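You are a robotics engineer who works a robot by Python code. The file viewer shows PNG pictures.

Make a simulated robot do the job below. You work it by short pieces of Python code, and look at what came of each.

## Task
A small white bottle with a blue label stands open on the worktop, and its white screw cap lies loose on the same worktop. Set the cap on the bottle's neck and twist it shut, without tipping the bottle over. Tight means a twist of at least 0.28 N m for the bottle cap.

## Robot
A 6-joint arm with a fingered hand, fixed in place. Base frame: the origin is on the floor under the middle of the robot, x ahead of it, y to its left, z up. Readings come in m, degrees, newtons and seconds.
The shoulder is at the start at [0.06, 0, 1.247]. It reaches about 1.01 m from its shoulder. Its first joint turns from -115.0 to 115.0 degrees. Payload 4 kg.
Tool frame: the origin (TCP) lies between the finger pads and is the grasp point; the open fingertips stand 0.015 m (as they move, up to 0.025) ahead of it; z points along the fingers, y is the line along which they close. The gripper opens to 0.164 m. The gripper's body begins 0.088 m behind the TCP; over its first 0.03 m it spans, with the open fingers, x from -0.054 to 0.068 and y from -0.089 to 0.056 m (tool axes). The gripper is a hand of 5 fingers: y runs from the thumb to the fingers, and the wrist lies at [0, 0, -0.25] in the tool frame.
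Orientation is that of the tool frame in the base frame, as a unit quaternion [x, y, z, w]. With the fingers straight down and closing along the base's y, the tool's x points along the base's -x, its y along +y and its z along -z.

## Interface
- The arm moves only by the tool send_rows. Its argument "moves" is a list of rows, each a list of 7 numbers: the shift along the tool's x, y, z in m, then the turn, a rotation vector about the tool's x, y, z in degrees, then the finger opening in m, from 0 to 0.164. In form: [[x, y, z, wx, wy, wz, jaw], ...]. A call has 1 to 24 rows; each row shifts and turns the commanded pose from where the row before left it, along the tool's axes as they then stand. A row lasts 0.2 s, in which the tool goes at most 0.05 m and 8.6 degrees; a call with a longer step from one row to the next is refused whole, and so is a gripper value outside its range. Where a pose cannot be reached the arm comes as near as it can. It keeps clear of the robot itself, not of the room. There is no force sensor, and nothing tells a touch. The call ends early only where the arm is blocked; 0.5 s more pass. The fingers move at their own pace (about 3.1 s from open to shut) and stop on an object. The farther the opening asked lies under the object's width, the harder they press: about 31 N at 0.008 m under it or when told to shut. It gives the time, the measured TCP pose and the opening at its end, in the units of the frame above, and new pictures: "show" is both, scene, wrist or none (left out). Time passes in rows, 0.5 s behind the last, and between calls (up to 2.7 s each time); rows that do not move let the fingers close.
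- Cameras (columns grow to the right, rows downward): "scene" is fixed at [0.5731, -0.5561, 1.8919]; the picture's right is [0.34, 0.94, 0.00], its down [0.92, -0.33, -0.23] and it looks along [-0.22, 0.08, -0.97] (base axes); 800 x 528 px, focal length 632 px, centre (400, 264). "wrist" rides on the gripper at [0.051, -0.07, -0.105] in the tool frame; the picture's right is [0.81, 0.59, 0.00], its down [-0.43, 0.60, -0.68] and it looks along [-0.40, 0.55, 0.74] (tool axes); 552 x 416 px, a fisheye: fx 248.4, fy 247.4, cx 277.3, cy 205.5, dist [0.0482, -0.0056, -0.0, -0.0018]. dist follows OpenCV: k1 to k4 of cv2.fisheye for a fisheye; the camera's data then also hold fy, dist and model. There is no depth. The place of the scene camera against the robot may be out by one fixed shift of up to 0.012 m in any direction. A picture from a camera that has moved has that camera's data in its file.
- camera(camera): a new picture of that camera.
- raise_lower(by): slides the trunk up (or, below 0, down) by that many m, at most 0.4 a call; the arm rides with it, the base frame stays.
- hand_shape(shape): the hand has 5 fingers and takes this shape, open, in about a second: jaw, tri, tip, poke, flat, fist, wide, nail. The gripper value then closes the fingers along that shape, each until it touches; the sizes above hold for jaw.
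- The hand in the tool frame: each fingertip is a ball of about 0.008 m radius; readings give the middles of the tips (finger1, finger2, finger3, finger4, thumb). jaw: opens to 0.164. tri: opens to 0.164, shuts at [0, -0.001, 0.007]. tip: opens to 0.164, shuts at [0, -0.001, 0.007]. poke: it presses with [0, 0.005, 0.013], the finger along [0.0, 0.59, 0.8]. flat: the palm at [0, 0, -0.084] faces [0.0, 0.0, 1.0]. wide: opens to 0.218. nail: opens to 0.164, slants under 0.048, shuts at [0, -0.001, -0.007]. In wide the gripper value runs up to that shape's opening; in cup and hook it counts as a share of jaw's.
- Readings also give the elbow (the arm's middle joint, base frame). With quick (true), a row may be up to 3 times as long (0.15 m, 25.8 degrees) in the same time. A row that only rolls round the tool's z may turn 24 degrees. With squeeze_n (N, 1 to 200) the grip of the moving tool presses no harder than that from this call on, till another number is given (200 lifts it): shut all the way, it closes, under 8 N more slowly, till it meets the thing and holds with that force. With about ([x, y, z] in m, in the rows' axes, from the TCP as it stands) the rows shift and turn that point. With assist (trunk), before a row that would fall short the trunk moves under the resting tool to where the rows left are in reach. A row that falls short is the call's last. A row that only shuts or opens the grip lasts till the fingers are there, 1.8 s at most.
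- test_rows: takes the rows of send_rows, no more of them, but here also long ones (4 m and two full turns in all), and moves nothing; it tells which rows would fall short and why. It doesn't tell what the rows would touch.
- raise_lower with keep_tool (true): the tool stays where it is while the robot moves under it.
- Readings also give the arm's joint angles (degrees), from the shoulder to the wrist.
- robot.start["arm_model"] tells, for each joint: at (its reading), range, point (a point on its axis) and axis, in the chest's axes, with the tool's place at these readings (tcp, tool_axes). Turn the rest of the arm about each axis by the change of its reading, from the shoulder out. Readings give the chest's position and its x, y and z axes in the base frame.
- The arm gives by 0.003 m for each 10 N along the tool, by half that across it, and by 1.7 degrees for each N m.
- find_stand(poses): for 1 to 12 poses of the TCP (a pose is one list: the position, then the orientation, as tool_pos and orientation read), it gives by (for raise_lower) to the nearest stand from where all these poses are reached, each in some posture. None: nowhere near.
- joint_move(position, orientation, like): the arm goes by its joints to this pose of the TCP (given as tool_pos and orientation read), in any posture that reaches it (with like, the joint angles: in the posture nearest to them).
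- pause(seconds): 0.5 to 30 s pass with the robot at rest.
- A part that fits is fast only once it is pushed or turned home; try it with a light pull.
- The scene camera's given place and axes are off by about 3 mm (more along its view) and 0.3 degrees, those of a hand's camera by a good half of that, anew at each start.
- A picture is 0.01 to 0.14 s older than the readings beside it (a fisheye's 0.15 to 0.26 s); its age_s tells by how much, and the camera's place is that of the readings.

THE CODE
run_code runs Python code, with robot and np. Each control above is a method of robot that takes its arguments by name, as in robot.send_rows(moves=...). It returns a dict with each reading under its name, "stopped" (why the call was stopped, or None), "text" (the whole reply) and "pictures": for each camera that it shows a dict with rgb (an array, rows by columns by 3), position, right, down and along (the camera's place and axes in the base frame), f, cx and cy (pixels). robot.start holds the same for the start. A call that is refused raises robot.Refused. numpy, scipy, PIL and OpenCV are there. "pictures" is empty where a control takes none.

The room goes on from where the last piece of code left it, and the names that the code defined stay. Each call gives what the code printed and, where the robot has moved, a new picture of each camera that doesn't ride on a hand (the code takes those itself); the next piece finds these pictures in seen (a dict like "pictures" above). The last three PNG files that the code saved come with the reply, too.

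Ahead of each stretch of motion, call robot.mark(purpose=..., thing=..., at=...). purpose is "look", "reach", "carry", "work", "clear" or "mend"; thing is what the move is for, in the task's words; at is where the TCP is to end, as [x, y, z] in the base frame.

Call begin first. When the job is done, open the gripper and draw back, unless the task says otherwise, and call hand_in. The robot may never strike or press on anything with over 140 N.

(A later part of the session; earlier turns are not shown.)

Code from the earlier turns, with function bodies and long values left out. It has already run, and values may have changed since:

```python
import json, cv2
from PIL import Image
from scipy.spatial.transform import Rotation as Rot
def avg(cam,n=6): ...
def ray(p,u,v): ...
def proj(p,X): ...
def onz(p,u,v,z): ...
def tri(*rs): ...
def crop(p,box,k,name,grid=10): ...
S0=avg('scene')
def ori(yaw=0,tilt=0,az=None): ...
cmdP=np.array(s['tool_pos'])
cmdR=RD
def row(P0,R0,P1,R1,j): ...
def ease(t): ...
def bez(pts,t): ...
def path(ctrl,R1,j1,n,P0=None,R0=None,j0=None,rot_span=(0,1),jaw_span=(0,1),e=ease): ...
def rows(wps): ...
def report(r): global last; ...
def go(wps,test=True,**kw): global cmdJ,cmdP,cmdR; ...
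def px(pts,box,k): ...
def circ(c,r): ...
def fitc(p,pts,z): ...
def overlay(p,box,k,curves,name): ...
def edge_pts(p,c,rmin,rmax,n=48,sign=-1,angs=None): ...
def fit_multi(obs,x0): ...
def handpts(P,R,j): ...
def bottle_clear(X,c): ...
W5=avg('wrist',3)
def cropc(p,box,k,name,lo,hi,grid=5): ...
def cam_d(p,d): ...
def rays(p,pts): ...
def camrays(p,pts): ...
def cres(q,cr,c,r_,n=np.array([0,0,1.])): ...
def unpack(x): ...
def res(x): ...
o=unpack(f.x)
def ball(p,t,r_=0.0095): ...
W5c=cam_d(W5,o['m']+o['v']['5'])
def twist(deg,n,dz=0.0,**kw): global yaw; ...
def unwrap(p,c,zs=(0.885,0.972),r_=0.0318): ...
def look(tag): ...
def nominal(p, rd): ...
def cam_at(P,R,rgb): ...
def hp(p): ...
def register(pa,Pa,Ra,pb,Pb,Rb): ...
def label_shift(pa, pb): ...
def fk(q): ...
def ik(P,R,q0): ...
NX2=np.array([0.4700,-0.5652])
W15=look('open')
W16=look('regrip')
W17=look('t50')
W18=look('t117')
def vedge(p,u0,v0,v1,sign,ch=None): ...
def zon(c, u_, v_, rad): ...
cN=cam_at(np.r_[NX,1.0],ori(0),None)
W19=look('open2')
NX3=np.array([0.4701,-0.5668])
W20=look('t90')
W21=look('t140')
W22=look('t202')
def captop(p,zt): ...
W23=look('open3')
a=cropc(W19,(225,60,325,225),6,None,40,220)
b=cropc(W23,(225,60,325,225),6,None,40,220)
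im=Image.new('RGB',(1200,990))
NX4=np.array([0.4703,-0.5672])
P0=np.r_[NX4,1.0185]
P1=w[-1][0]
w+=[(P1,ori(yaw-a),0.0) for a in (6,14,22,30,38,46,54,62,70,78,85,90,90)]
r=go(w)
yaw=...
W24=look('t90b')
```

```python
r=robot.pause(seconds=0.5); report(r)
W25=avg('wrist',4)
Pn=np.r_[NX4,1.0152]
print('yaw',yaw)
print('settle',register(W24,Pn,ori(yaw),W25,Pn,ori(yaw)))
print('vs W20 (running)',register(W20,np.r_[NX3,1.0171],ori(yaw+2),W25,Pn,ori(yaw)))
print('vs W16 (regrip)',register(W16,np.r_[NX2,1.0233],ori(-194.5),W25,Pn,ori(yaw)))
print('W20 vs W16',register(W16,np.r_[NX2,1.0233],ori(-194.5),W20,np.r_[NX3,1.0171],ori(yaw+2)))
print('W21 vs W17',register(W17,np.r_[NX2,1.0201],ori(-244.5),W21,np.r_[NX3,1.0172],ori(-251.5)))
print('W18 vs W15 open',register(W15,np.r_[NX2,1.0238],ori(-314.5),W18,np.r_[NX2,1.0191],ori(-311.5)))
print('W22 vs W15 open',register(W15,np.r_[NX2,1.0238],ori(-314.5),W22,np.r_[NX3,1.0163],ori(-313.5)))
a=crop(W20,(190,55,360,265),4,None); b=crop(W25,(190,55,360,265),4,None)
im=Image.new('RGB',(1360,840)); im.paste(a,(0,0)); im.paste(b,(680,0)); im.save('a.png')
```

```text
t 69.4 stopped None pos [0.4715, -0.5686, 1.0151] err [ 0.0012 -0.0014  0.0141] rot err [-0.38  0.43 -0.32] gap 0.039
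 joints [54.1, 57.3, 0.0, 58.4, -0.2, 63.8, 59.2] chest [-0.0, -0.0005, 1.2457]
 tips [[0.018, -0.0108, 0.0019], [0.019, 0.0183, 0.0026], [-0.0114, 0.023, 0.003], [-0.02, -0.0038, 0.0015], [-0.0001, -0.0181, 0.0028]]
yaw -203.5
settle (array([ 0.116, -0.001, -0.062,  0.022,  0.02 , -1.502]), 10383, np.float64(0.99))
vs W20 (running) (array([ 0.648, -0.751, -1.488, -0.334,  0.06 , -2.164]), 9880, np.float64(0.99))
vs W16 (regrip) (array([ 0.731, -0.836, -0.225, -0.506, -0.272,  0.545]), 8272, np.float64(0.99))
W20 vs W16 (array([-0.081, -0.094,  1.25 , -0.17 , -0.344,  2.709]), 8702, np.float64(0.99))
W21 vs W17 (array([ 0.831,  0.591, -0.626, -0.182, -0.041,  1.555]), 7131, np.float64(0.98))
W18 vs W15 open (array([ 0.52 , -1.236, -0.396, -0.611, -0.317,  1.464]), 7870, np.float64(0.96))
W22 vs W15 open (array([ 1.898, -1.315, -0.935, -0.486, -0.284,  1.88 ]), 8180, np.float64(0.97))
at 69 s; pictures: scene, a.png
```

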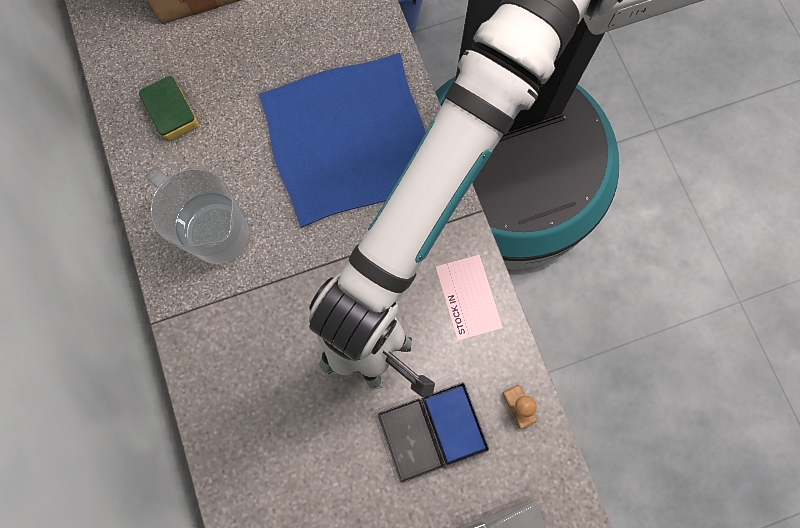

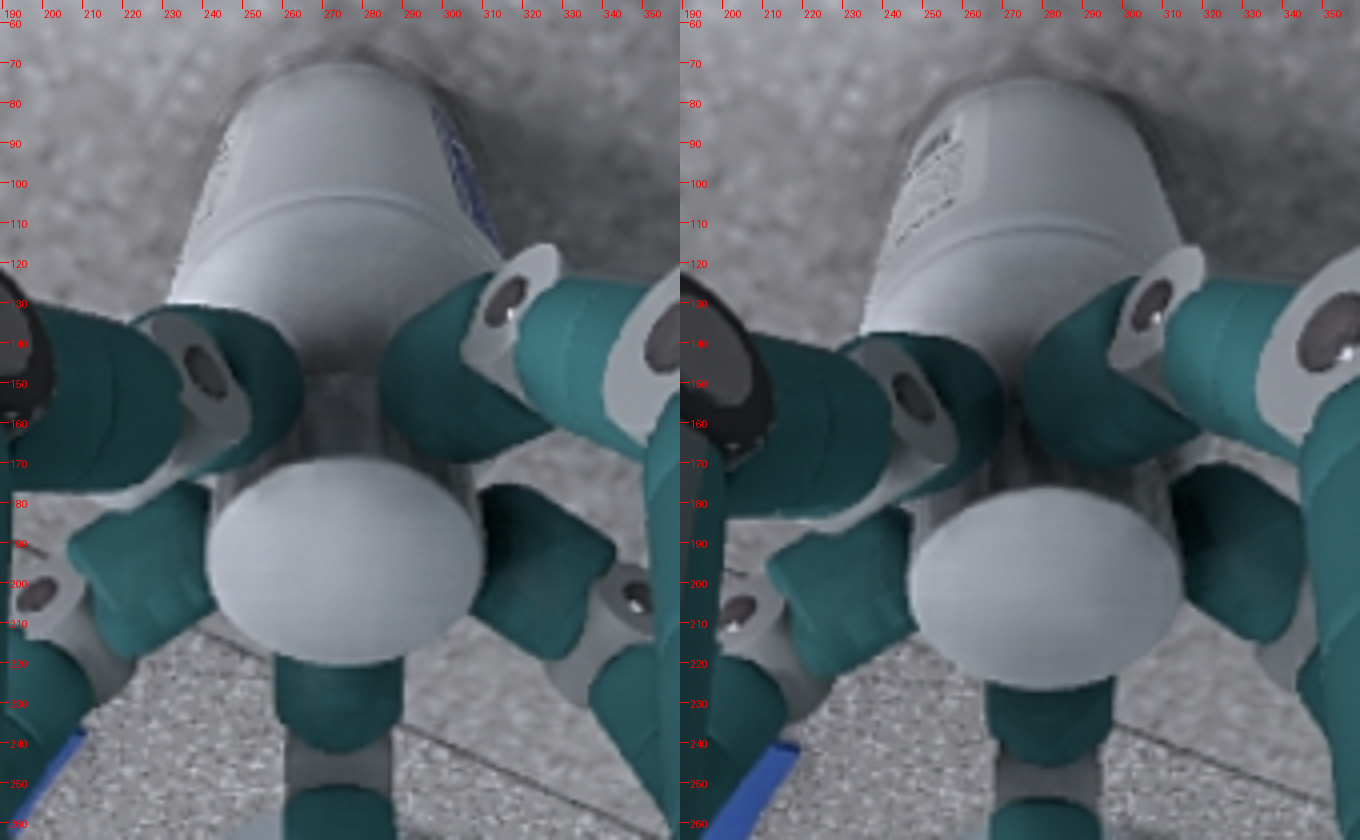

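```python
sil5=px([(132,680),(120,620),(115,520),(122,450),(145,395),(175,355),(240,295),(330,205),(420,125),(500,75),(580,58),(680,75),(750,130),(788,220),(785,300),(762,400),(738,510),(722,610),(690,700),(635,765),(560,815),(490,842),(430,857),(415,905),(380,950),(360,1000),(290,1025),(150,985),(50,880),(42,810),(65,760),(90,715)],(185,85),5).astype(np.float32)
for z in np.arange(0.976,1.012,0.003):
    rr=0.005
    while all(cv2.pointPolygonTest(sil5,(float(a),float(b)),True)>-0.5 for a,b in proj(W5c,circ([*o['nB'],z],rr))): rr+=0.00025
    print(round(z,3),round(rr,4))
cropc(W5,(195,150,335,275),8,'a.png',30,170)
e25=edge_pts(W25,(281,201),21,38); c25=cam_at(last['tool_pos'],Rot.from_quat(last['orientation']),W25['rgb'])
for z in (1.022,1.024,1.026): print(z,fitc(c25,e25,z))
c23=cam_at([0.4703,-0.5681,1.0198],ori(-113.5),W23['rgb']); e23=edge_pts(W23,(273.8,194.3),21,38)
for z in (1.022,1.024,1.026): print('before',z,fitc(c23,e23,z))
```

```text
0.976 0.0323
0.979 0.0315
0.982 0.0305
0.985 0.029
0.988 0.0273
0.991 0.0253
0.994 0.0233
0.997 0.0208
1.0 0.0185
1.003 0.0165
1.006 0.0153
1.009 0.0148
1.012 0.015
1.022 (array([ 0.4695, -0.573 ,  0.0188]), np.float64(0.0038))
1.024 (array([ 0.471 , -0.572 ,  0.0184]), np.float64(0.0038))
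1.026 (array([ 0.4725, -0.571 ,  0.018 ]), np.float64(0.0037))
before 1.022 (array([ 0.4706, -0.571 ,  0.0186]), np.float64(0.0033))
before 1.024 (array([ 0.4698, -0.5695,  0.0182]), np.float64(0.0032))
before 1.026 (array([ 0.469 , -0.568 ,  0.0179]), np.float64(0.0032))
at 69 s; pictures: a.png
```

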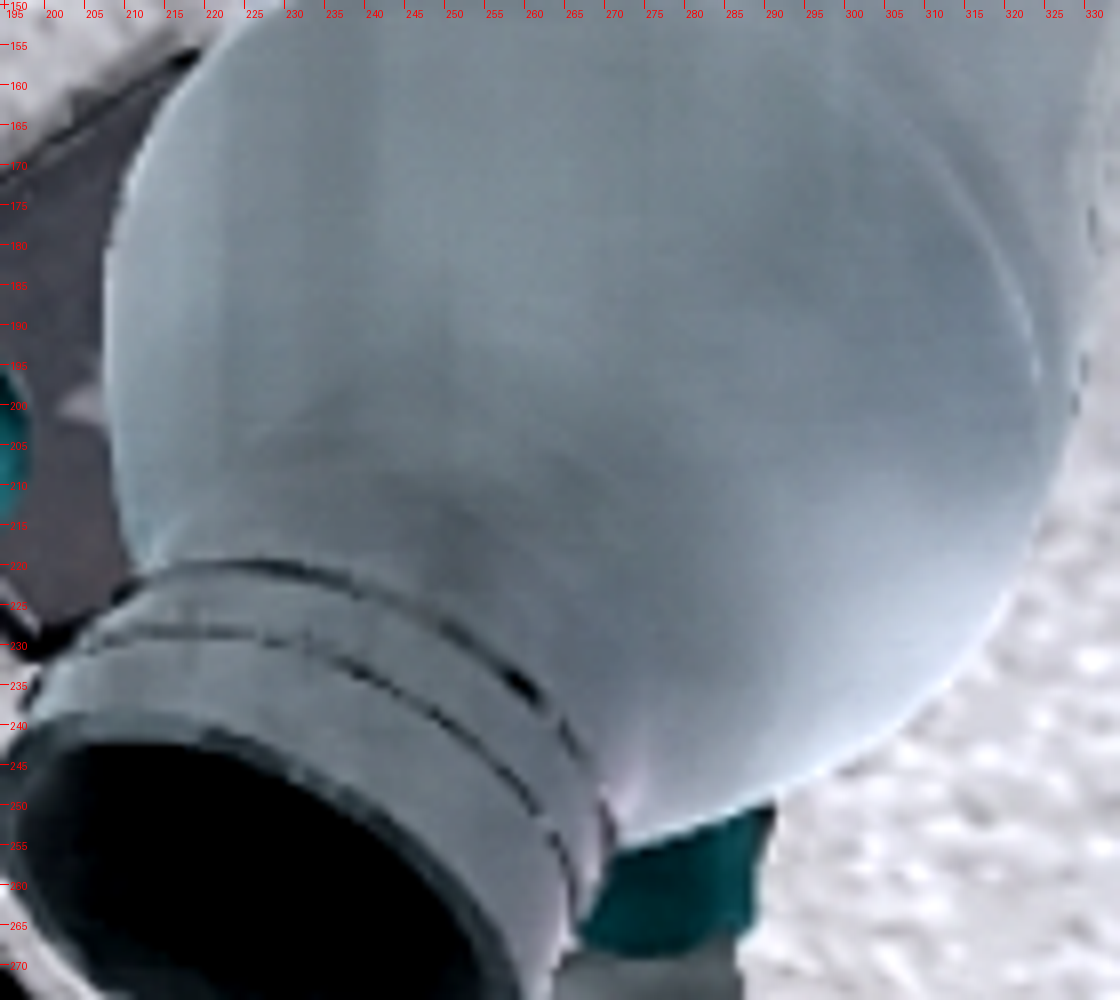

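```python
P1=np.r_[0.4708,-0.5685,1.0175]
robot.mark(purpose='work',thing='cap',at=[float(x) for x in P1])
w=[(np.r_[NX4,1.006],ori(yaw),0.0),(np.r_[0.4706,-0.568,1.013],ori(yaw),0.0),(P1,ori(yaw),0.0),(P1,ori(yaw),0.050)]
r=go(w)
W26=look('open4'); r26=last
print('spring',register(W25,Pn,ori(yaw),W26,np.array(last['tool_pos']),ori(yaw)))
c26=cam_at(last['tool_pos'],Rot.from_quat(last['orientation']),W26['rgb'])
```

```text
t 71.5 stopped None pos [0.471, -0.5691, 1.0189] err [ 0.0002 -0.0006  0.0014] rot err [-0.02 -0.11  0.04] gap 0.0507
 joints [54.2, 57.0, 0.0, 58.0, -0.1, 65.1, 59.2] chest [0.0009, -0.0006, 1.2472]
 tips [[0.0288, -0.0113, 0.0049], [0.0205, 0.0252, 0.0057], [-0.018, 0.027, 0.0063], [-0.0287, -0.0079, 0.0046], [-0.0001, -0.0313, 0.0058]]
spring (array([-0.996,  1.55 ,  0.604,  0.661,  0.402, -0.263]), 10306, np.float64(0.95))
at 71 s; pictures: scene, u.png, a.png
```

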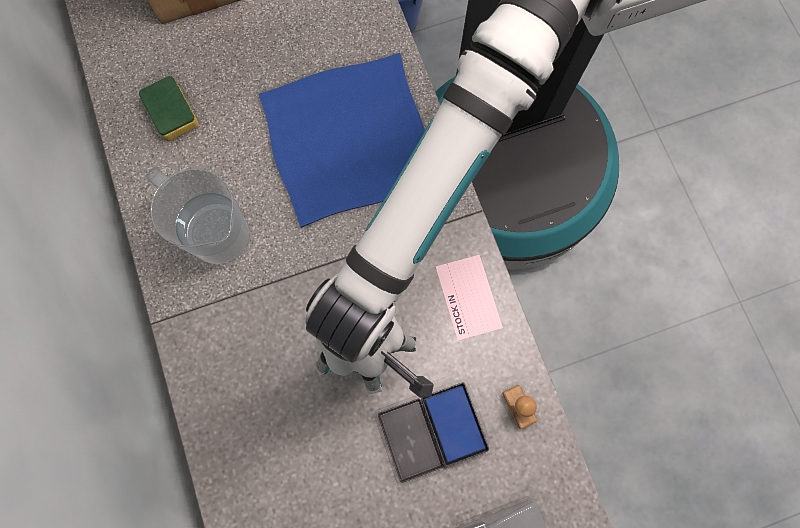

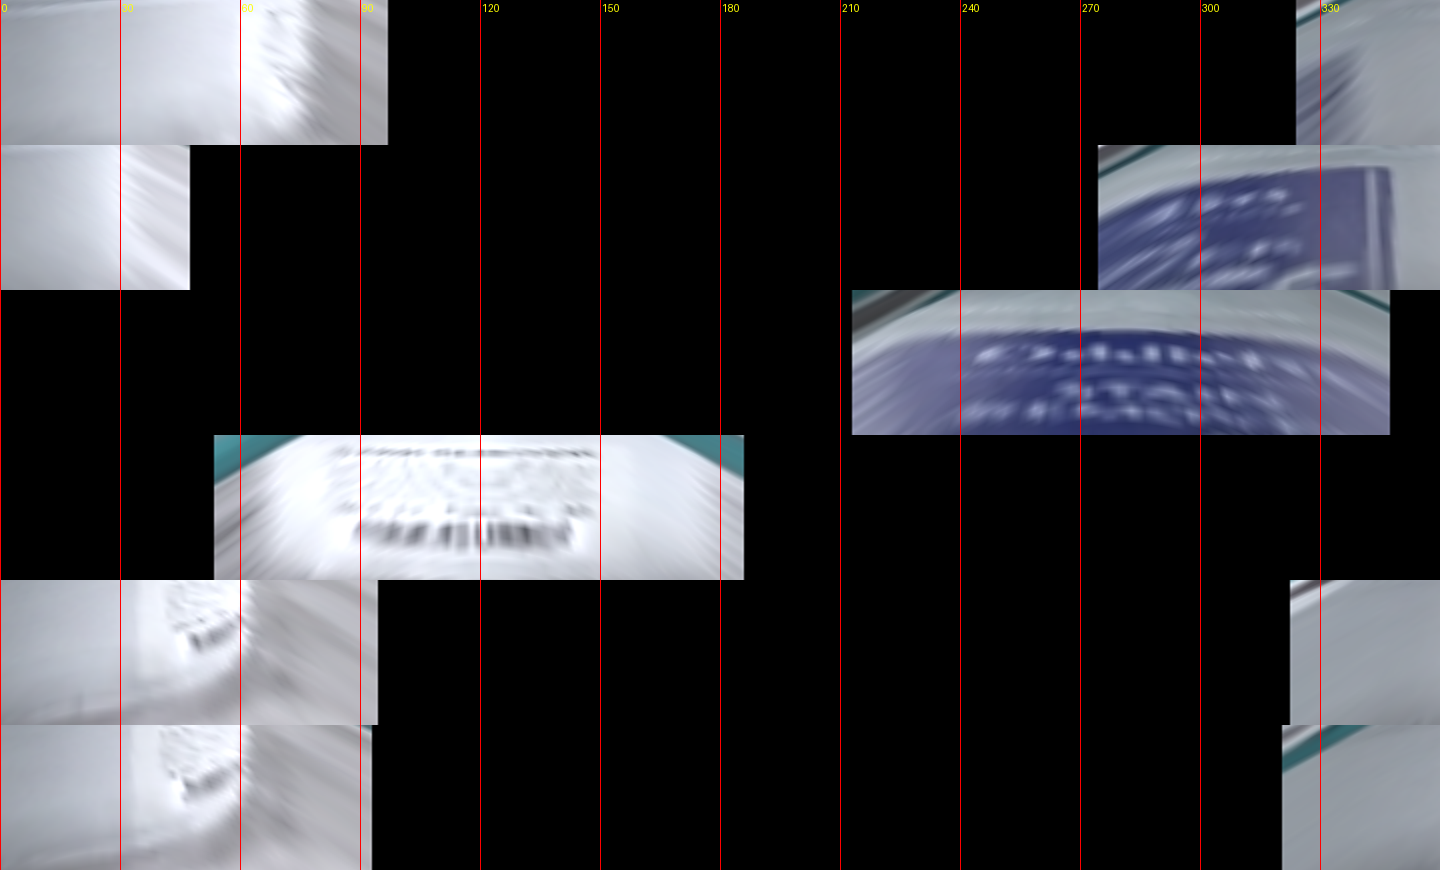

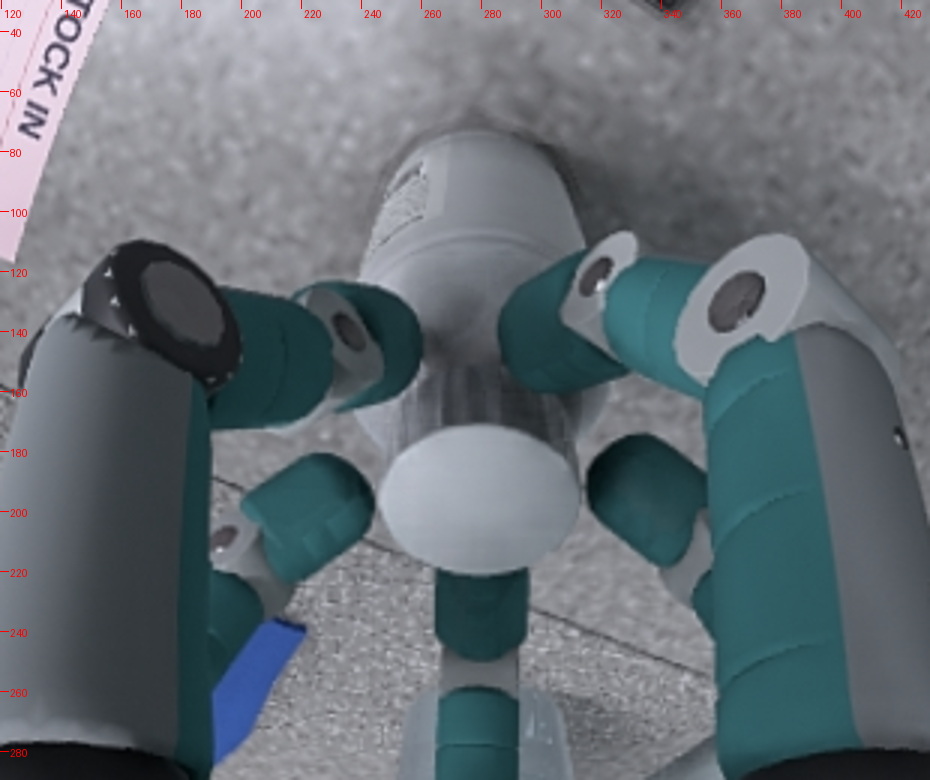

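```python
NX5=np.array([0.4677,-0.5674]); P0=np.r_[NX5,1.0226]
robot.mark(purpose='work',thing='cap',at=[float(NX5[0]),float(NX5[1]),1.02])
w=[(P0,ori(yaw),0.050),(P0,ori(yaw),0.046),(P0,ori(yaw),0.0)]
w+=[(np.r_[NX5,z],ori(yaw),0.0) for z in (1.018,1.012,1.006,1.001,0.9975)]
r=go(w)
r=robot.pause(seconds=0.5); report(r)
W27=look('press70'); r27=last; captop(W27,last['tool_pos'][2])
```

```text
t 73.7 stopped None pos [0.4666, -0.57, 1.02] err [-0.0011 -0.0026  0.0225] rot err [-0.47  0.57 -0.07] gap 0.0448
 joints [54.4, 56.8, 0.0, 58.8, 0.0, 63.8, 59.0] chest [-0.0003, 0.0009, 1.2463]
 tips [[0.0216, -0.008, 0.003], [0.0129, 0.0192, 0.0027], [-0.0145, 0.0173, 0.0016], [-0.0203, -0.0059, 0.0022], [0.0, -0.0204, 0.002]]
t 74.2 stopped None pos [0.4667, -0.5701, 1.0199] err [-0.001  -0.0027  0.0224] rot err [-0.47  0.57 -0.07] gap 0.045
 joints [54.4, 56.8, 0.0, 58.8, 0.0, 63.8, 59.0] chest [-0.0002, 0.0008, 1.246]
 tips [[0.0216, -0.008, 0.003], [0.0129, 0.0192, 0.0027], [-0.0145, 0.0173, 0.0016], [-0.0203, -0.0059, 0.0022], [0.0, -0.0204, 0.002]]
101.7 166.5 217.6 cap top in tool 0.0031 abs 1.023 cap-label 0.0562
at 74 s; pictures: scene, u.png, a.png
```

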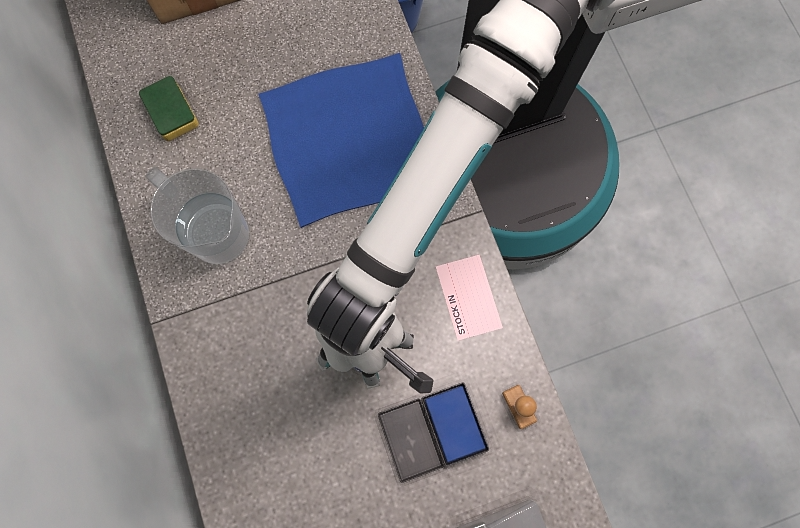

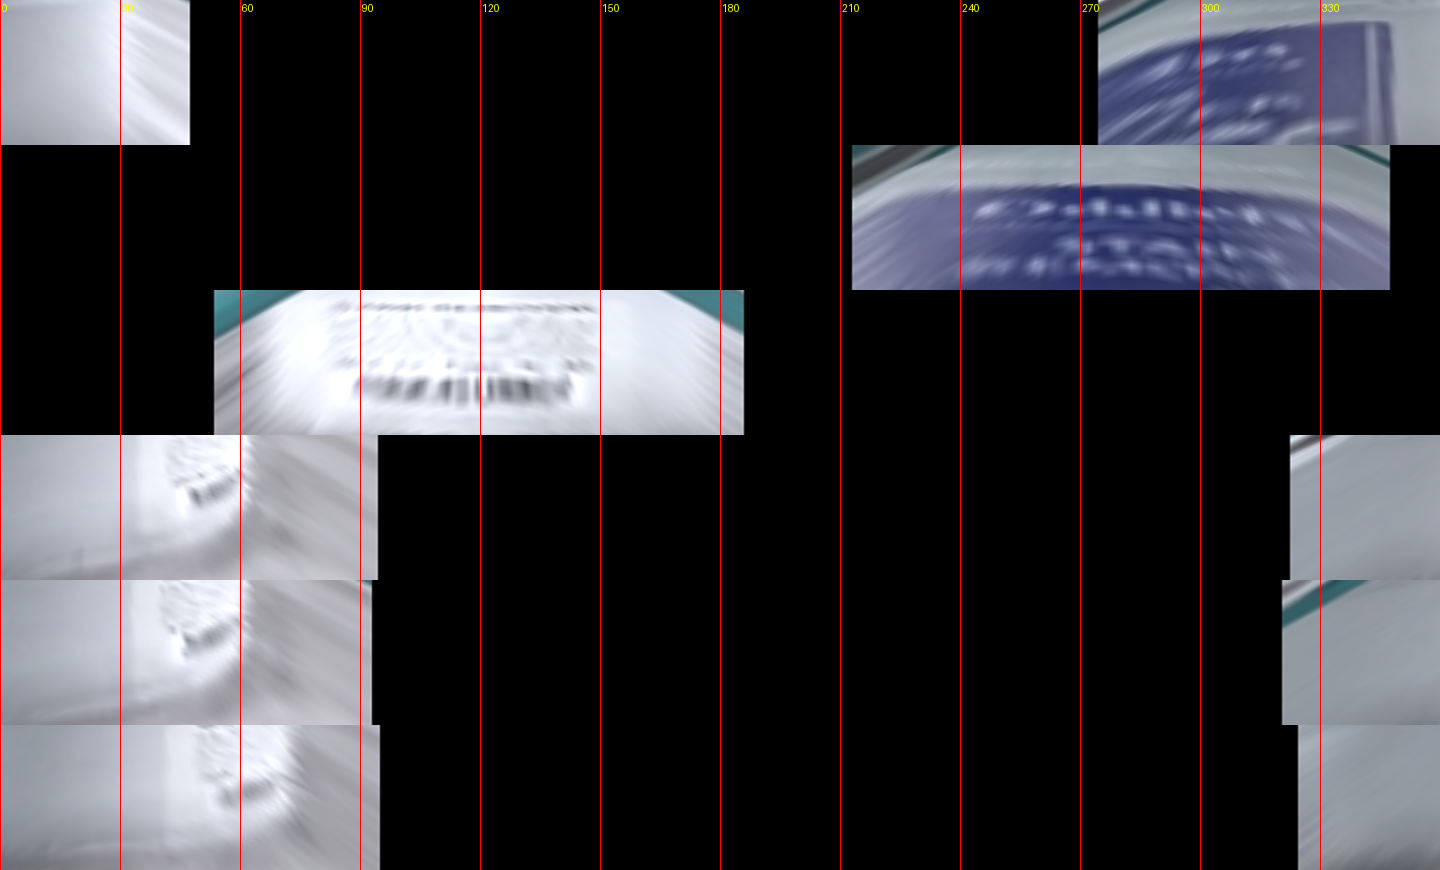

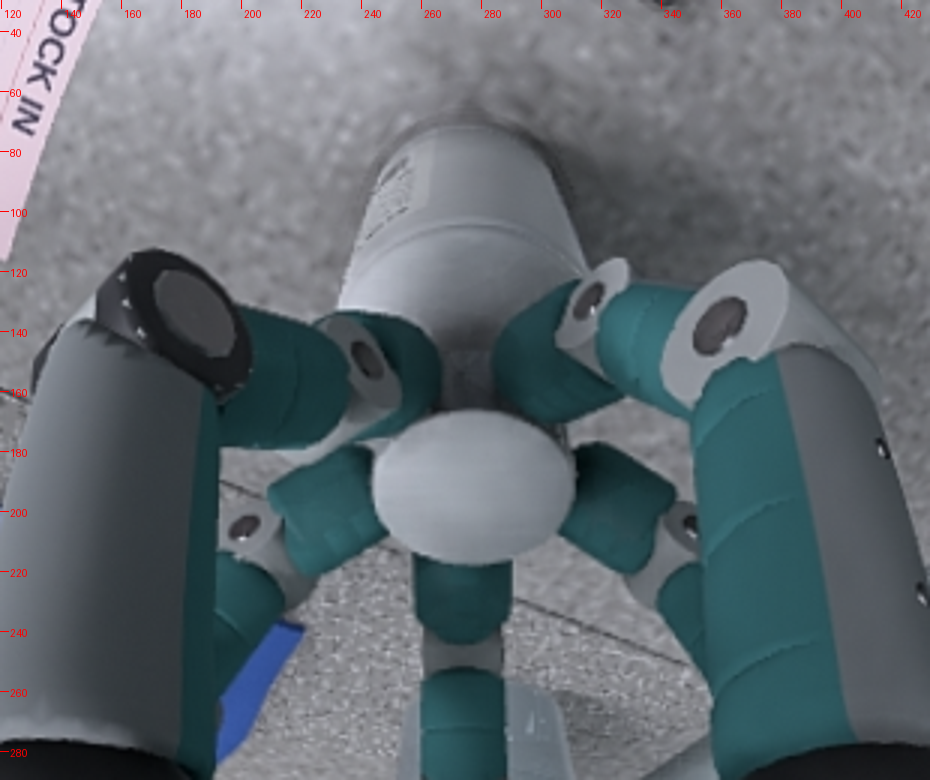

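```python
P1=cmdP.copy(); y27=yaw
r=go([(P1,ori(yaw-a),0.0) for a in (4,9,14,19,22,24)])
if r is not None: yaw-=24
r=robot.pause(seconds=0.5); report(r)
W28=look('t24'); r28=last
print('lag',register(W27,np.array(r27['tool_pos']),ori(y27),W28,np.array(last['tool_pos']),ori(yaw)))
a=crop(W27,(190,55,360,265),4,None); b=crop(W28,(190,55,360,265),4,None)
im=Image.new('RGB',(1360,840)); im.paste(a,(0,0)); im.paste(b,(680,0)); im.save('a.png')
```

```text
t 75.7 stopped None pos [0.4688, -0.5698, 1.0187] err [ 0.0011 -0.0024  0.0212] rot err [ 0.15  1.19 -0.58] gap 0.0456
 joints [54.5, 56.6, 0.0, 59.2, 0.4, 63.1, 82.1] chest [-0.0012, 0.0017, 1.247]
 tips [[0.0215, -0.0105, 0.0022], [0.0166, 0.0171, 0.0034], [-0.0103, 0.0185, 0.0005], [-0.0192, -0.0027, 0.001], [0.0004, -0.0221, 0.0027]]
t 76.2 stopped None pos [0.4688, -0.57, 1.0186] err [ 0.0011 -0.0026  0.0211] rot err [ 0.09  1.34 -0.73] gap 0.0456
 joints [54.5, 56.6, 0.0, 59.2, 0.4, 63.0, 82.2] chest [-0.0012, 0.0016, 1.247]
 tips [[0.0215, -0.0105, 0.0022], [0.0166, 0.0171, 0.0034], [-0.0103, 0.0185, 0.0005], [-0.0192, -0.0027, 0.001], [0.0004, -0.0221, 0.0027]]
lag (array([-0.442, -0.047, -0.157, -0.179, -0.383,  0.617]), 5740, np.float64(0.93))
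at 76 s; pictures: scene, u.png, a.png
```

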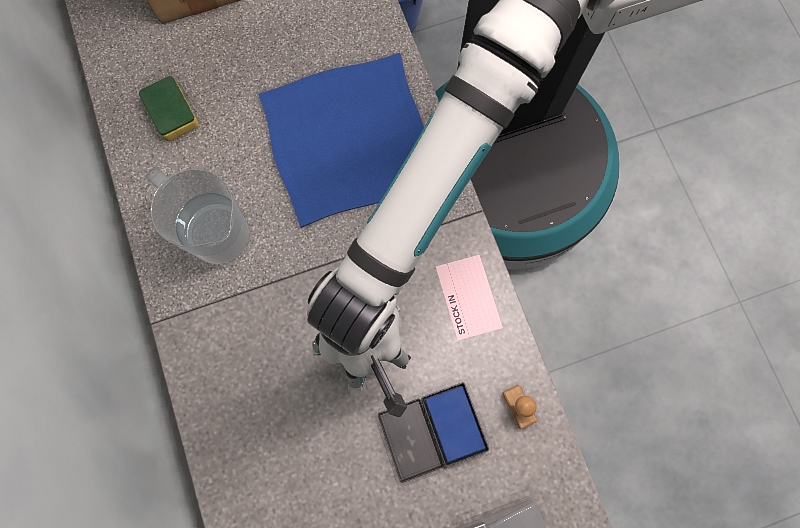

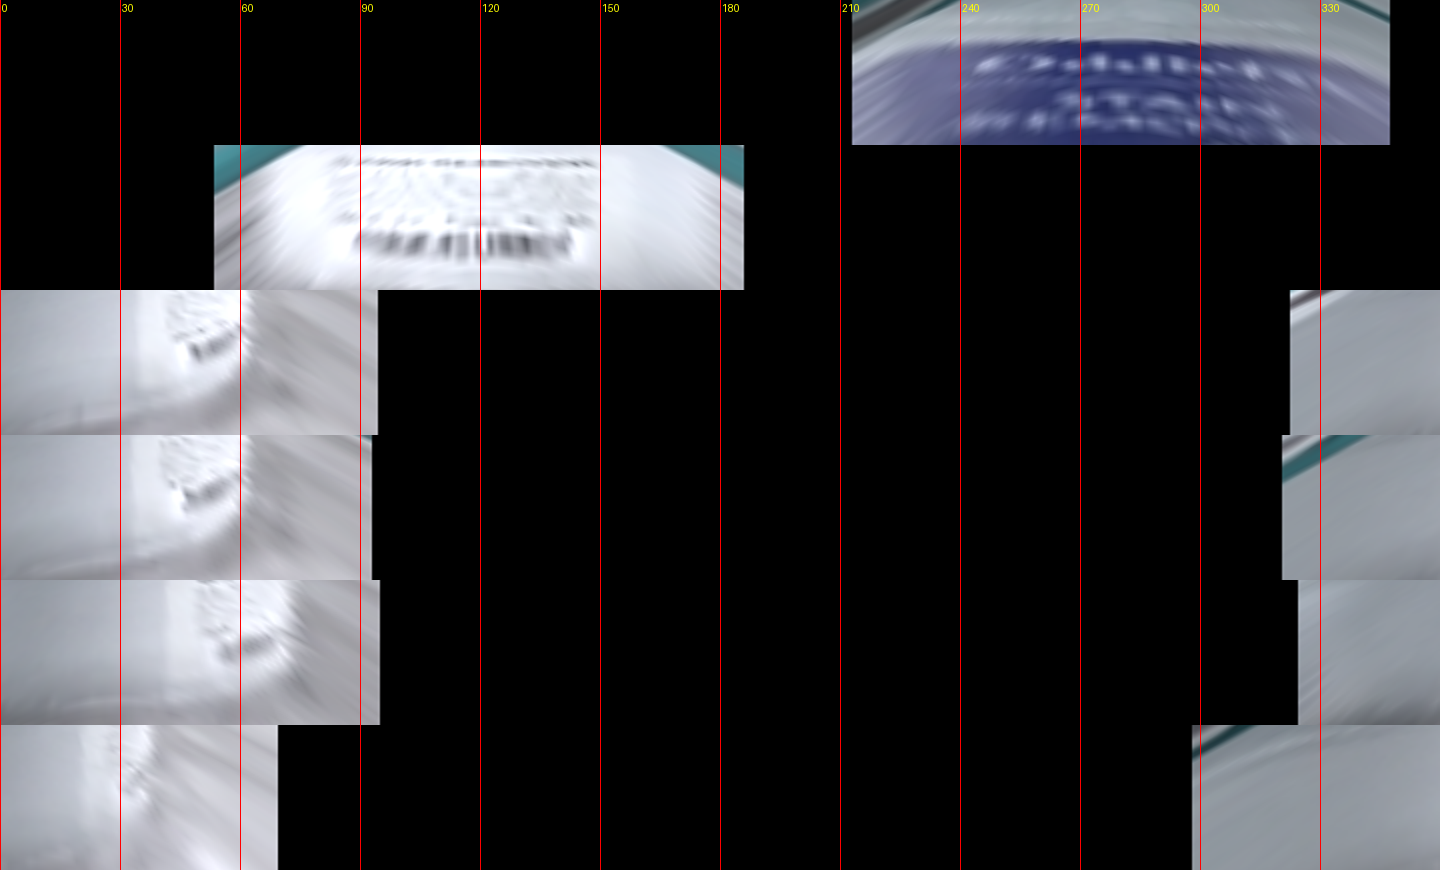

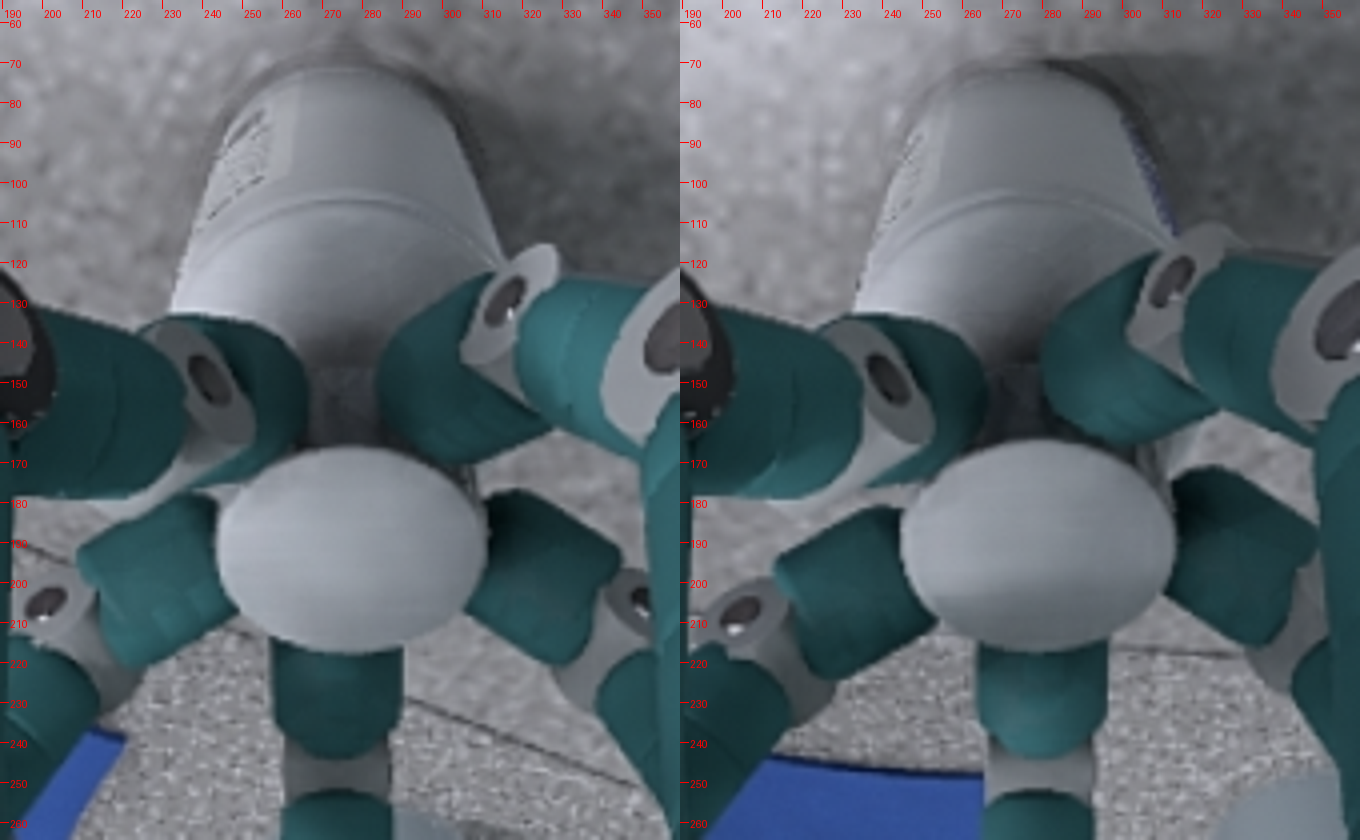

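```python
P0=cmdP.copy(); P1=P0+[0,0,-0.0045]; y28=yaw
r=go([(P0+[0,0,-0.003],ori(yaw),0.0)]+[(P1,ori(yaw-a),0.0) for a in (2,5,8,10)])
if r is not None: yaw-=10
r=robot.pause(seconds=0.5); report(r)
W29=look('t34'); r29=last
print('lag',register(W28,np.array(r28['tool_pos']),ori(y28),W29,np.array(last['tool_pos']),ori(yaw)))
a=crop(W28,(190,55,360,265),4,None); b=crop(W29,(190,55,360,265),4,None)
im=Image.new('RGB',(1360,840)); im.paste(a,(0,0)); im.paste(b,(680,0)); im.save('a.png')
```

```text
t 77.5 stopped None pos [0.4694, -0.5685, 1.0168] err [ 0.0017 -0.0011  0.0238] rot err [ 0.32  1.78 -0.53] gap 0.0462
 joints [54.5, 56.5, 0.0, 59.6, 0.4, 62.2, 92.4] chest [-0.0019, 0.003, 1.2462]
 tips [[0.0218, -0.0118, 0.0025], [0.0189, 0.0145, 0.0019], [-0.0078, 0.0181, -0.0003], [-0.0189, -0.0015, 0.0002], [0.0004, -0.0221, 0.0027]]
t 78.0 stopped None pos [0.4694, -0.5687, 1.0166] err [ 0.0017 -0.0013  0.0236] rot err [ 0.42  1.73 -0.27] gap 0.0462
 joints [54.5, 56.5, 0.0, 59.6, 0.4, 62.2, 92.6] chest [-0.0017, 0.0028, 1.2462]
 tips [[0.0218, -0.0118, 0.0025], [0.0189, 0.0145, 0.0019], [-0.0078, 0.0181, -0.0003], [-0.0189, -0.0015, 0.0002], [0.0004, -0.0221, 0.0027]]
lag (array([-0.251, -1.095,  0.548, -0.436, -0.166, -0.222]), 7932, np.float64(0.93))
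at 78 s; pictures: scene, u.png, a.png
```

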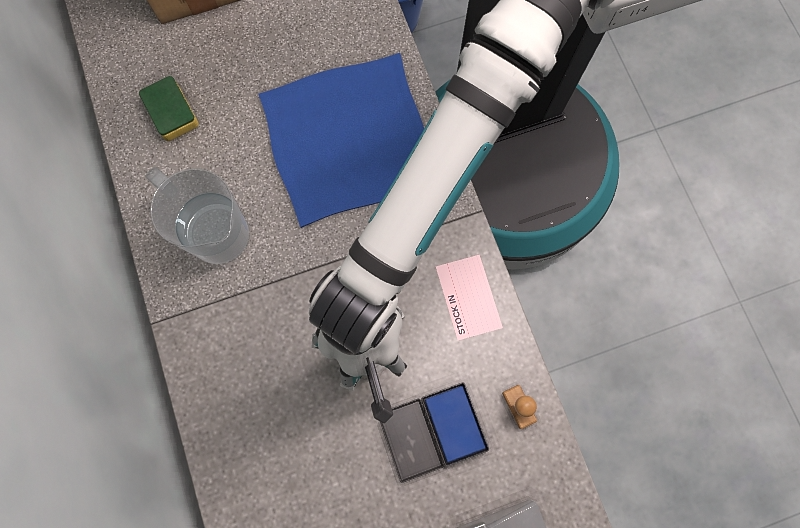

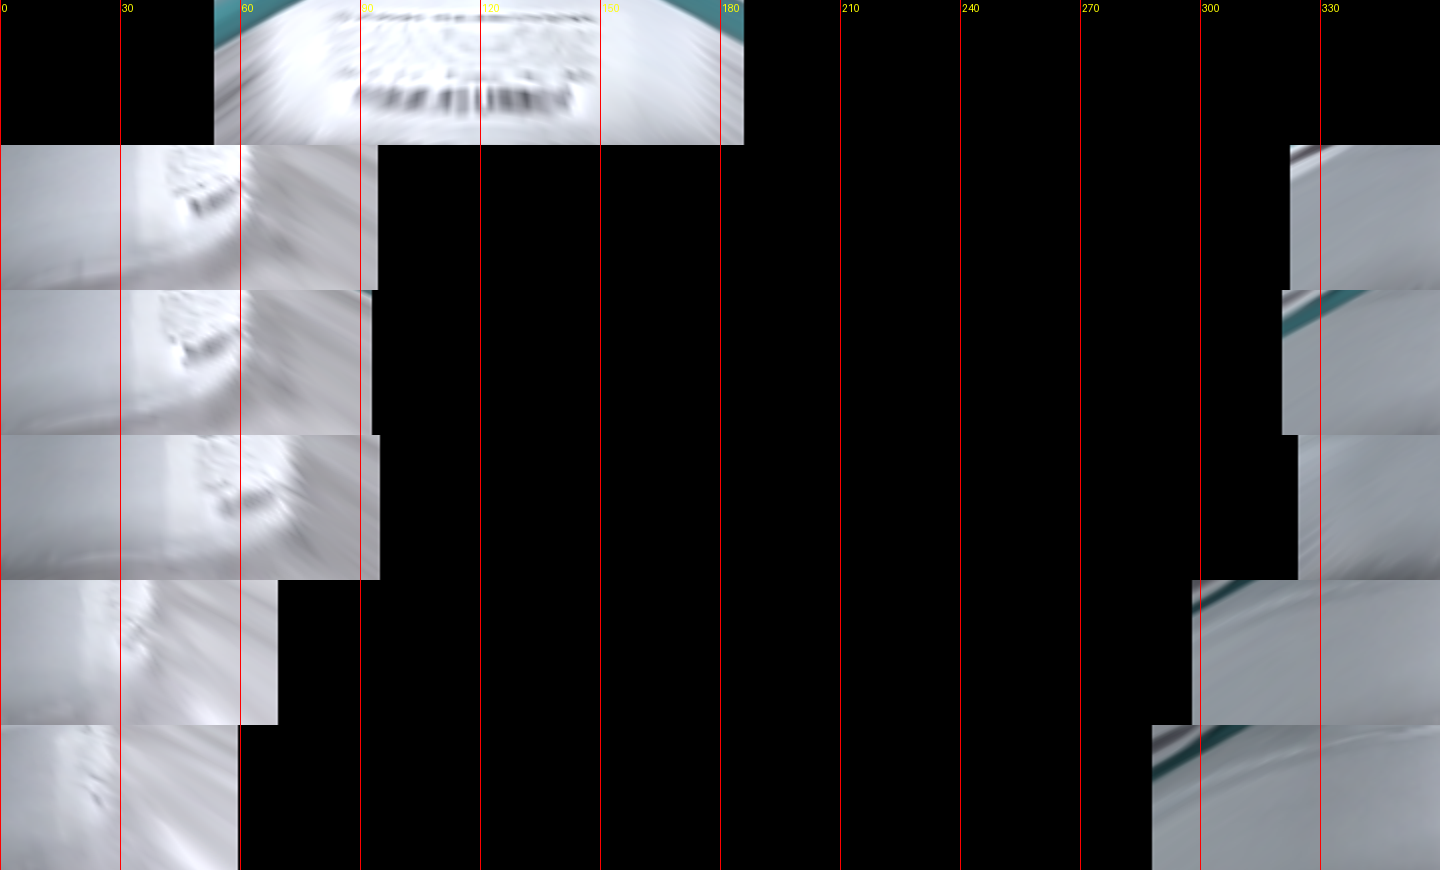

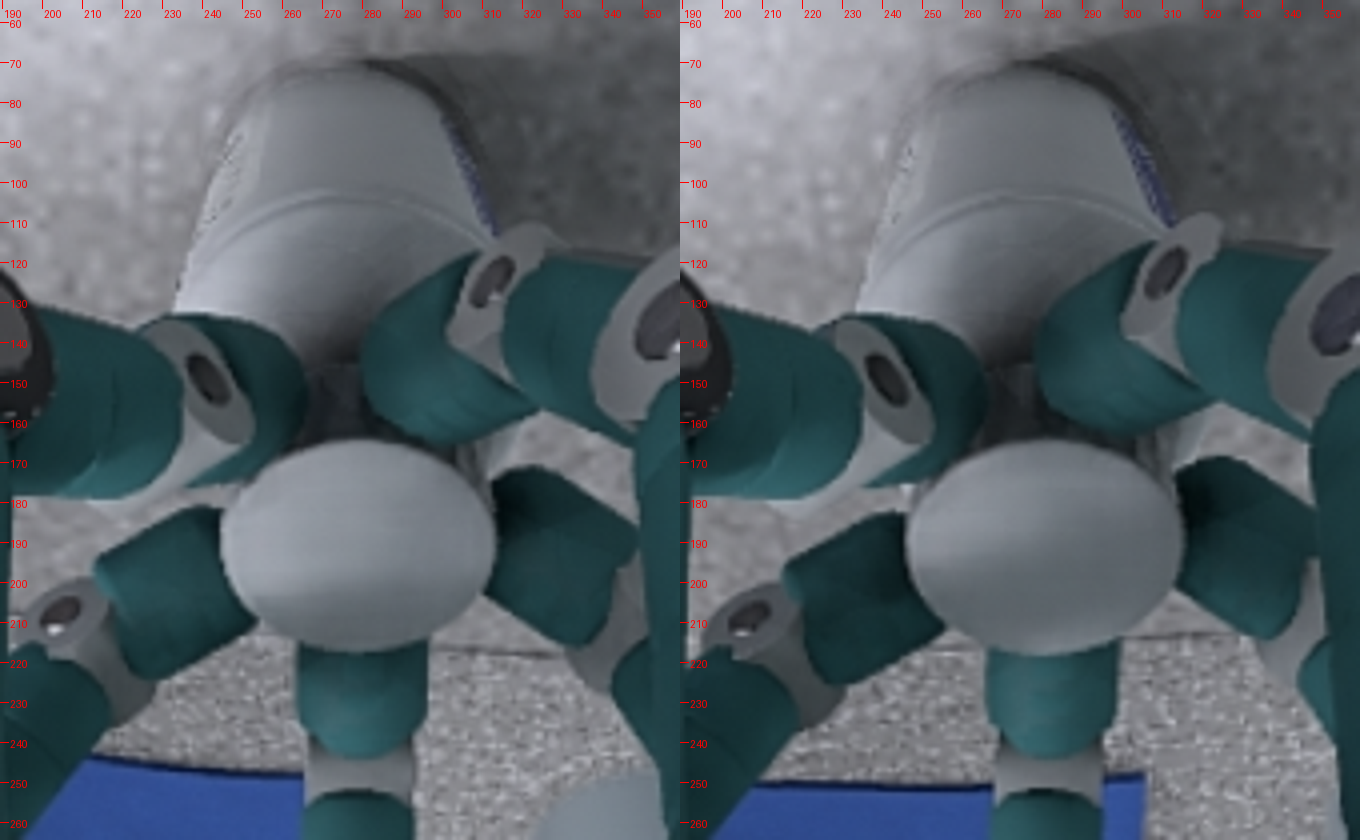

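```python
P1=np.r_[0.4700,-0.5695,1.0222]
robot.mark(purpose='work',thing='cap',at=[float(x) for x in P1])
P0=cmdP.copy()
w=[(P0+(P1-P0)*a,ori(yaw),0.0) for a in (0.25,0.55,0.85,1)]+[(P1,ori(yaw),0.056)]
r=go(w)
r=robot.pause(seconds=0.5); report(r)
W30=look('open5'); r30=last
print('spring',register(W29,np.array(r29['tool_pos']),ori(yaw),W30,np.array(last['tool_pos']),ori(yaw)))
print('vs t24',register(W30,np.array(r30['tool_pos']),ori(yaw),W28,np.array(r28['tool_pos']),ori(y28)))
print('vs press70',register(W30,np.array(r30['tool_pos']),ori(yaw),W27,np.array(r27['tool_pos']),ori(y27)))
print('vs open4',register(W30,np.array(r30['tool_pos']),ori(yaw),W26,np.array(r26['tool_pos']),ori(y27)))
captop(W30,last['tool_pos'][2])
```

```text
t 80.6 stopped None pos [0.4684, -0.5704, 1.022] err [-0.0016 -0.0009 -0.0002] rot err [ 0.    0.   -0.01] gap 0.0546
 joints [54.4, 56.4, 0.0, 58.5, 0.0, 64.9, 93.1] chest [0.0013, -0.0021, 1.2482]
 tips [[0.027, -0.0141, 0.0037], [0.0201, 0.0199, 0.0037], [-0.012, 0.0213, 0.002], [-0.0234, -0.0017, 0.0008], [-0.0003, -0.0257, 0.0021]]
t 81.1 stopped None pos [0.4684, -0.5703, 1.0221] err [-0.0016 -0.0008 -0.0001] rot err [ 0.    0.   -0.01] gap 0.0546
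 joints [54.4, 56.4, 0.0, 58.5, 0.0, 64.9, 93.1] chest [0.0013, -0.0021, 1.2482]
 tips [[0.0274, -0.013, 0.0038], [0.0201, 0.0199, 0.0037], [-0.012, 0.0213, 0.002], [-0.0234, -0.0017, 0.0008], [-0.0003, -0.0257, 0.0021]]
spring (array([ 0.906,  0.795,  0.514,  1.144,  1.173, -0.348]), 9199, np.float64(0.91))
vs t24 (array([-0.394,  0.135, -1.238, -0.703, -0.883,  0.595]), 7999, np.float64(0.74))
vs press70 (array([ 0.646,  0.218, -1.22 , -0.59 , -0.256, -0.012]), 4121, np.float64(0.63))
vs open4 (array([ 0.81 , -0.61 ,  0.056,  0.016,  0.846, -0.017]), 4063, np.float64(0.56))
99.7 164.3 226.0 cap top in tool 0.0054 abs 1.0275 cap-label 0.0626
at 81 s; pictures: scene, u.png, a.png
```

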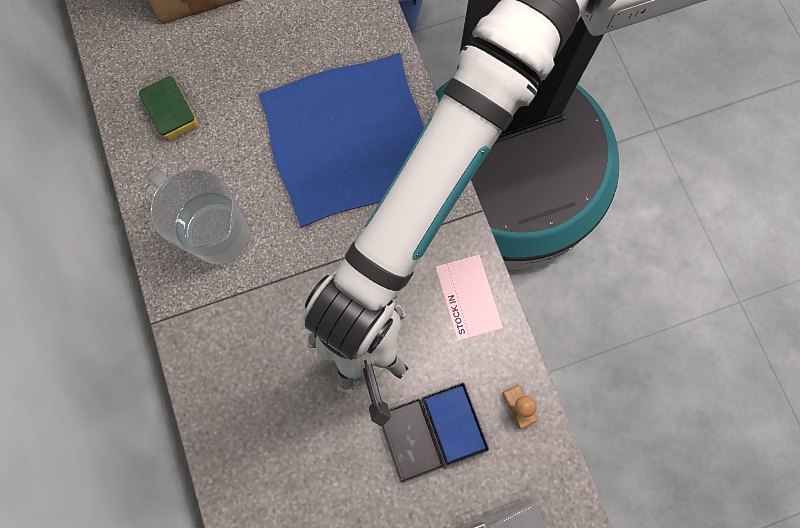

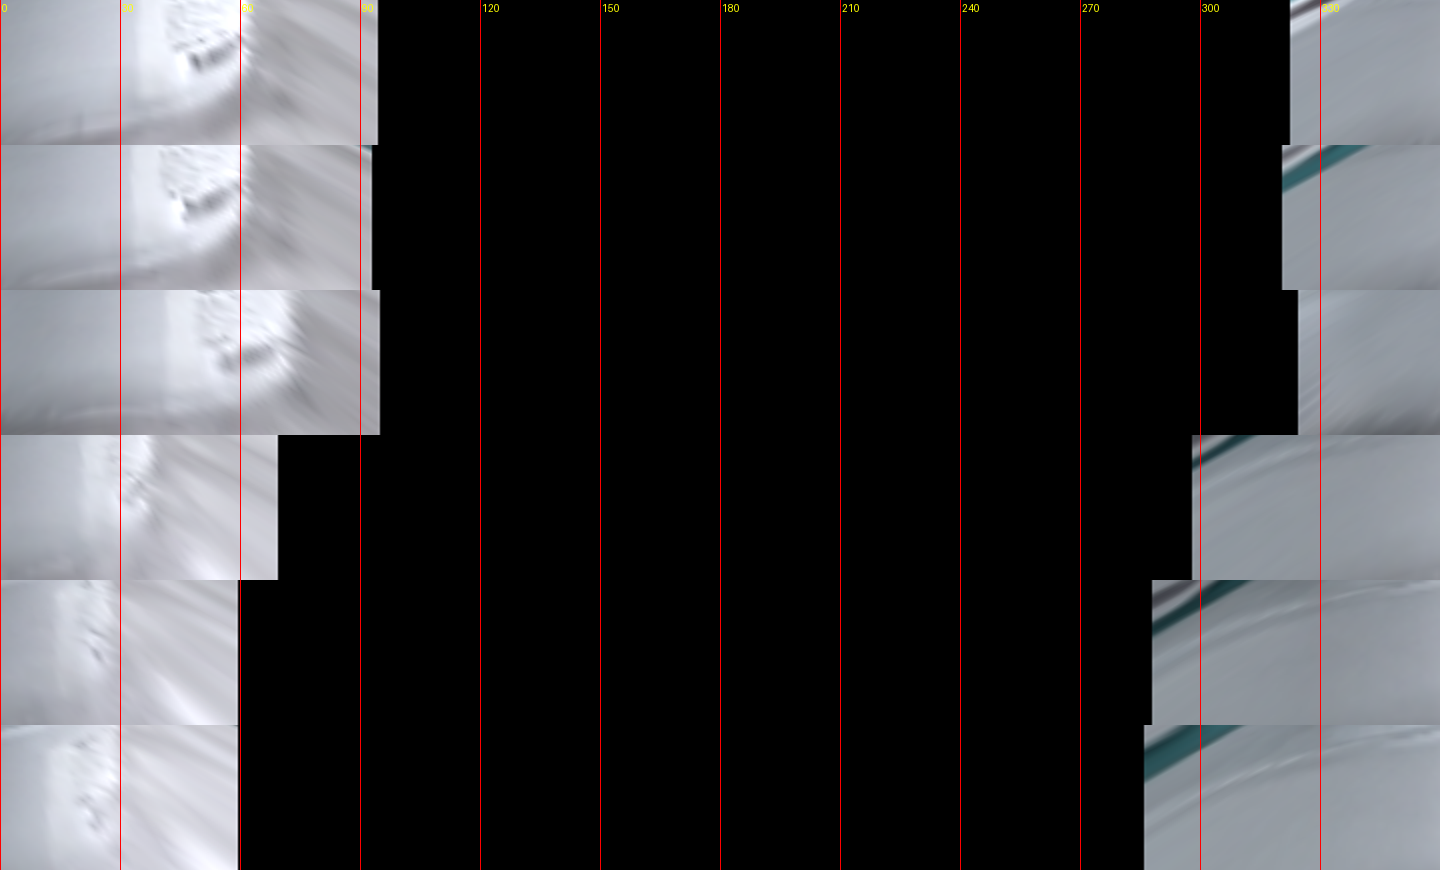

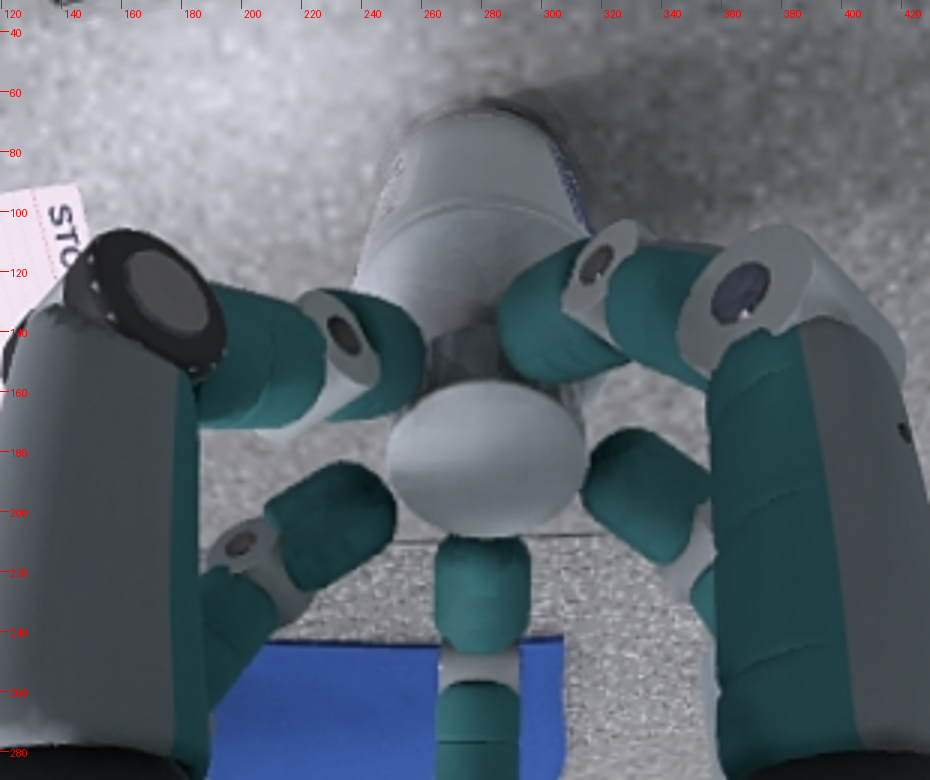

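```python
E=np.array([0.43,-0.43,1.17]); P0=cmdP.copy()
robot.mark(purpose='clear',thing='cap',at=[float(x) for x in E])
r=go([(P0,cmdR,0.095)])
tp=np.array(r['fingertips']); print(np.hypot(tp[:,0],tp[:,1]))
if np.hypot(tp[:,0],tp[:,1]).min()>0.04:
    w=path([P0+[0,0,0.15],E],cmdR,0.12,12)
    print([round(bottle_clear(handpts(*x),np.array([0.473,-0.573])),3) for x in w])
    r=go(w)
    r=robot.pause(seconds=1.0)
    SF=avg('scene',4); WF=avg('wrist',3)
    crop(SF,(320,295,440,400),8,'b.png'); crop(WF,(0,0,552,416),2,'a.png',50)
    df=np.abs(SF['rgb'].astype(int)-S0['rgb']).max(2); Image.fromarray(np.clip(df*3,0,255).astype(np.uint8)).save('c.png')
```

```text
t 82.4 stopped None pos [0.4682, -0.5703, 1.0217] err [-0.0018 -0.0008 -0.0005] rot err [ 0.    0.   -0.01] gap 0.0941
 joints [54.4, 56.4, 0.0, 58.5, 0.0, 64.9, 93.1] chest [0.0012, -0.0021, 1.2482]
 tips [[0.0518, -0.0168, 0.0077], [0.0327, 0.045, 0.0067], [-0.032, 0.0438, 0.0068], [-0.0517, -0.0173, 0.0065], [0.0005, -0.055, 0.0071]]
[0.0545 0.0556 0.0542 0.0545 0.055 ]
[np.float64(0.026), np.float64(0.028), np.float64(0.036), np.float64(0.052), np.float64(0.073), np.float64(0.094), np.float64(0.112), np.float64(0.126), np.float64(0.136), np.float64(0.145), np.float64(0.151), np.float64(0.153)]
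t 85.1 stopped None pos [0.4292, -0.4307, 1.1717] err [-0.0008 -0.0007  0.0017] rot err [ 0.06  0.1  -0.01] gap 0.1184
 joints [49.4, 24.2, 0.0, 90.2, 0.0, 65.4, 98.1] chest [0.0013, -0.0016, 1.2456]
 tips [[0.064, -0.0209, 0.0068], [0.0395, 0.0534, 0.0068], [-0.0399, 0.0547, 0.0064], [-0.064, -0.021, 0.0074], [-0.0006, -0.067, 0.0062]]
at 86 s; pictures: scene, b.png, a.png, c.png
```

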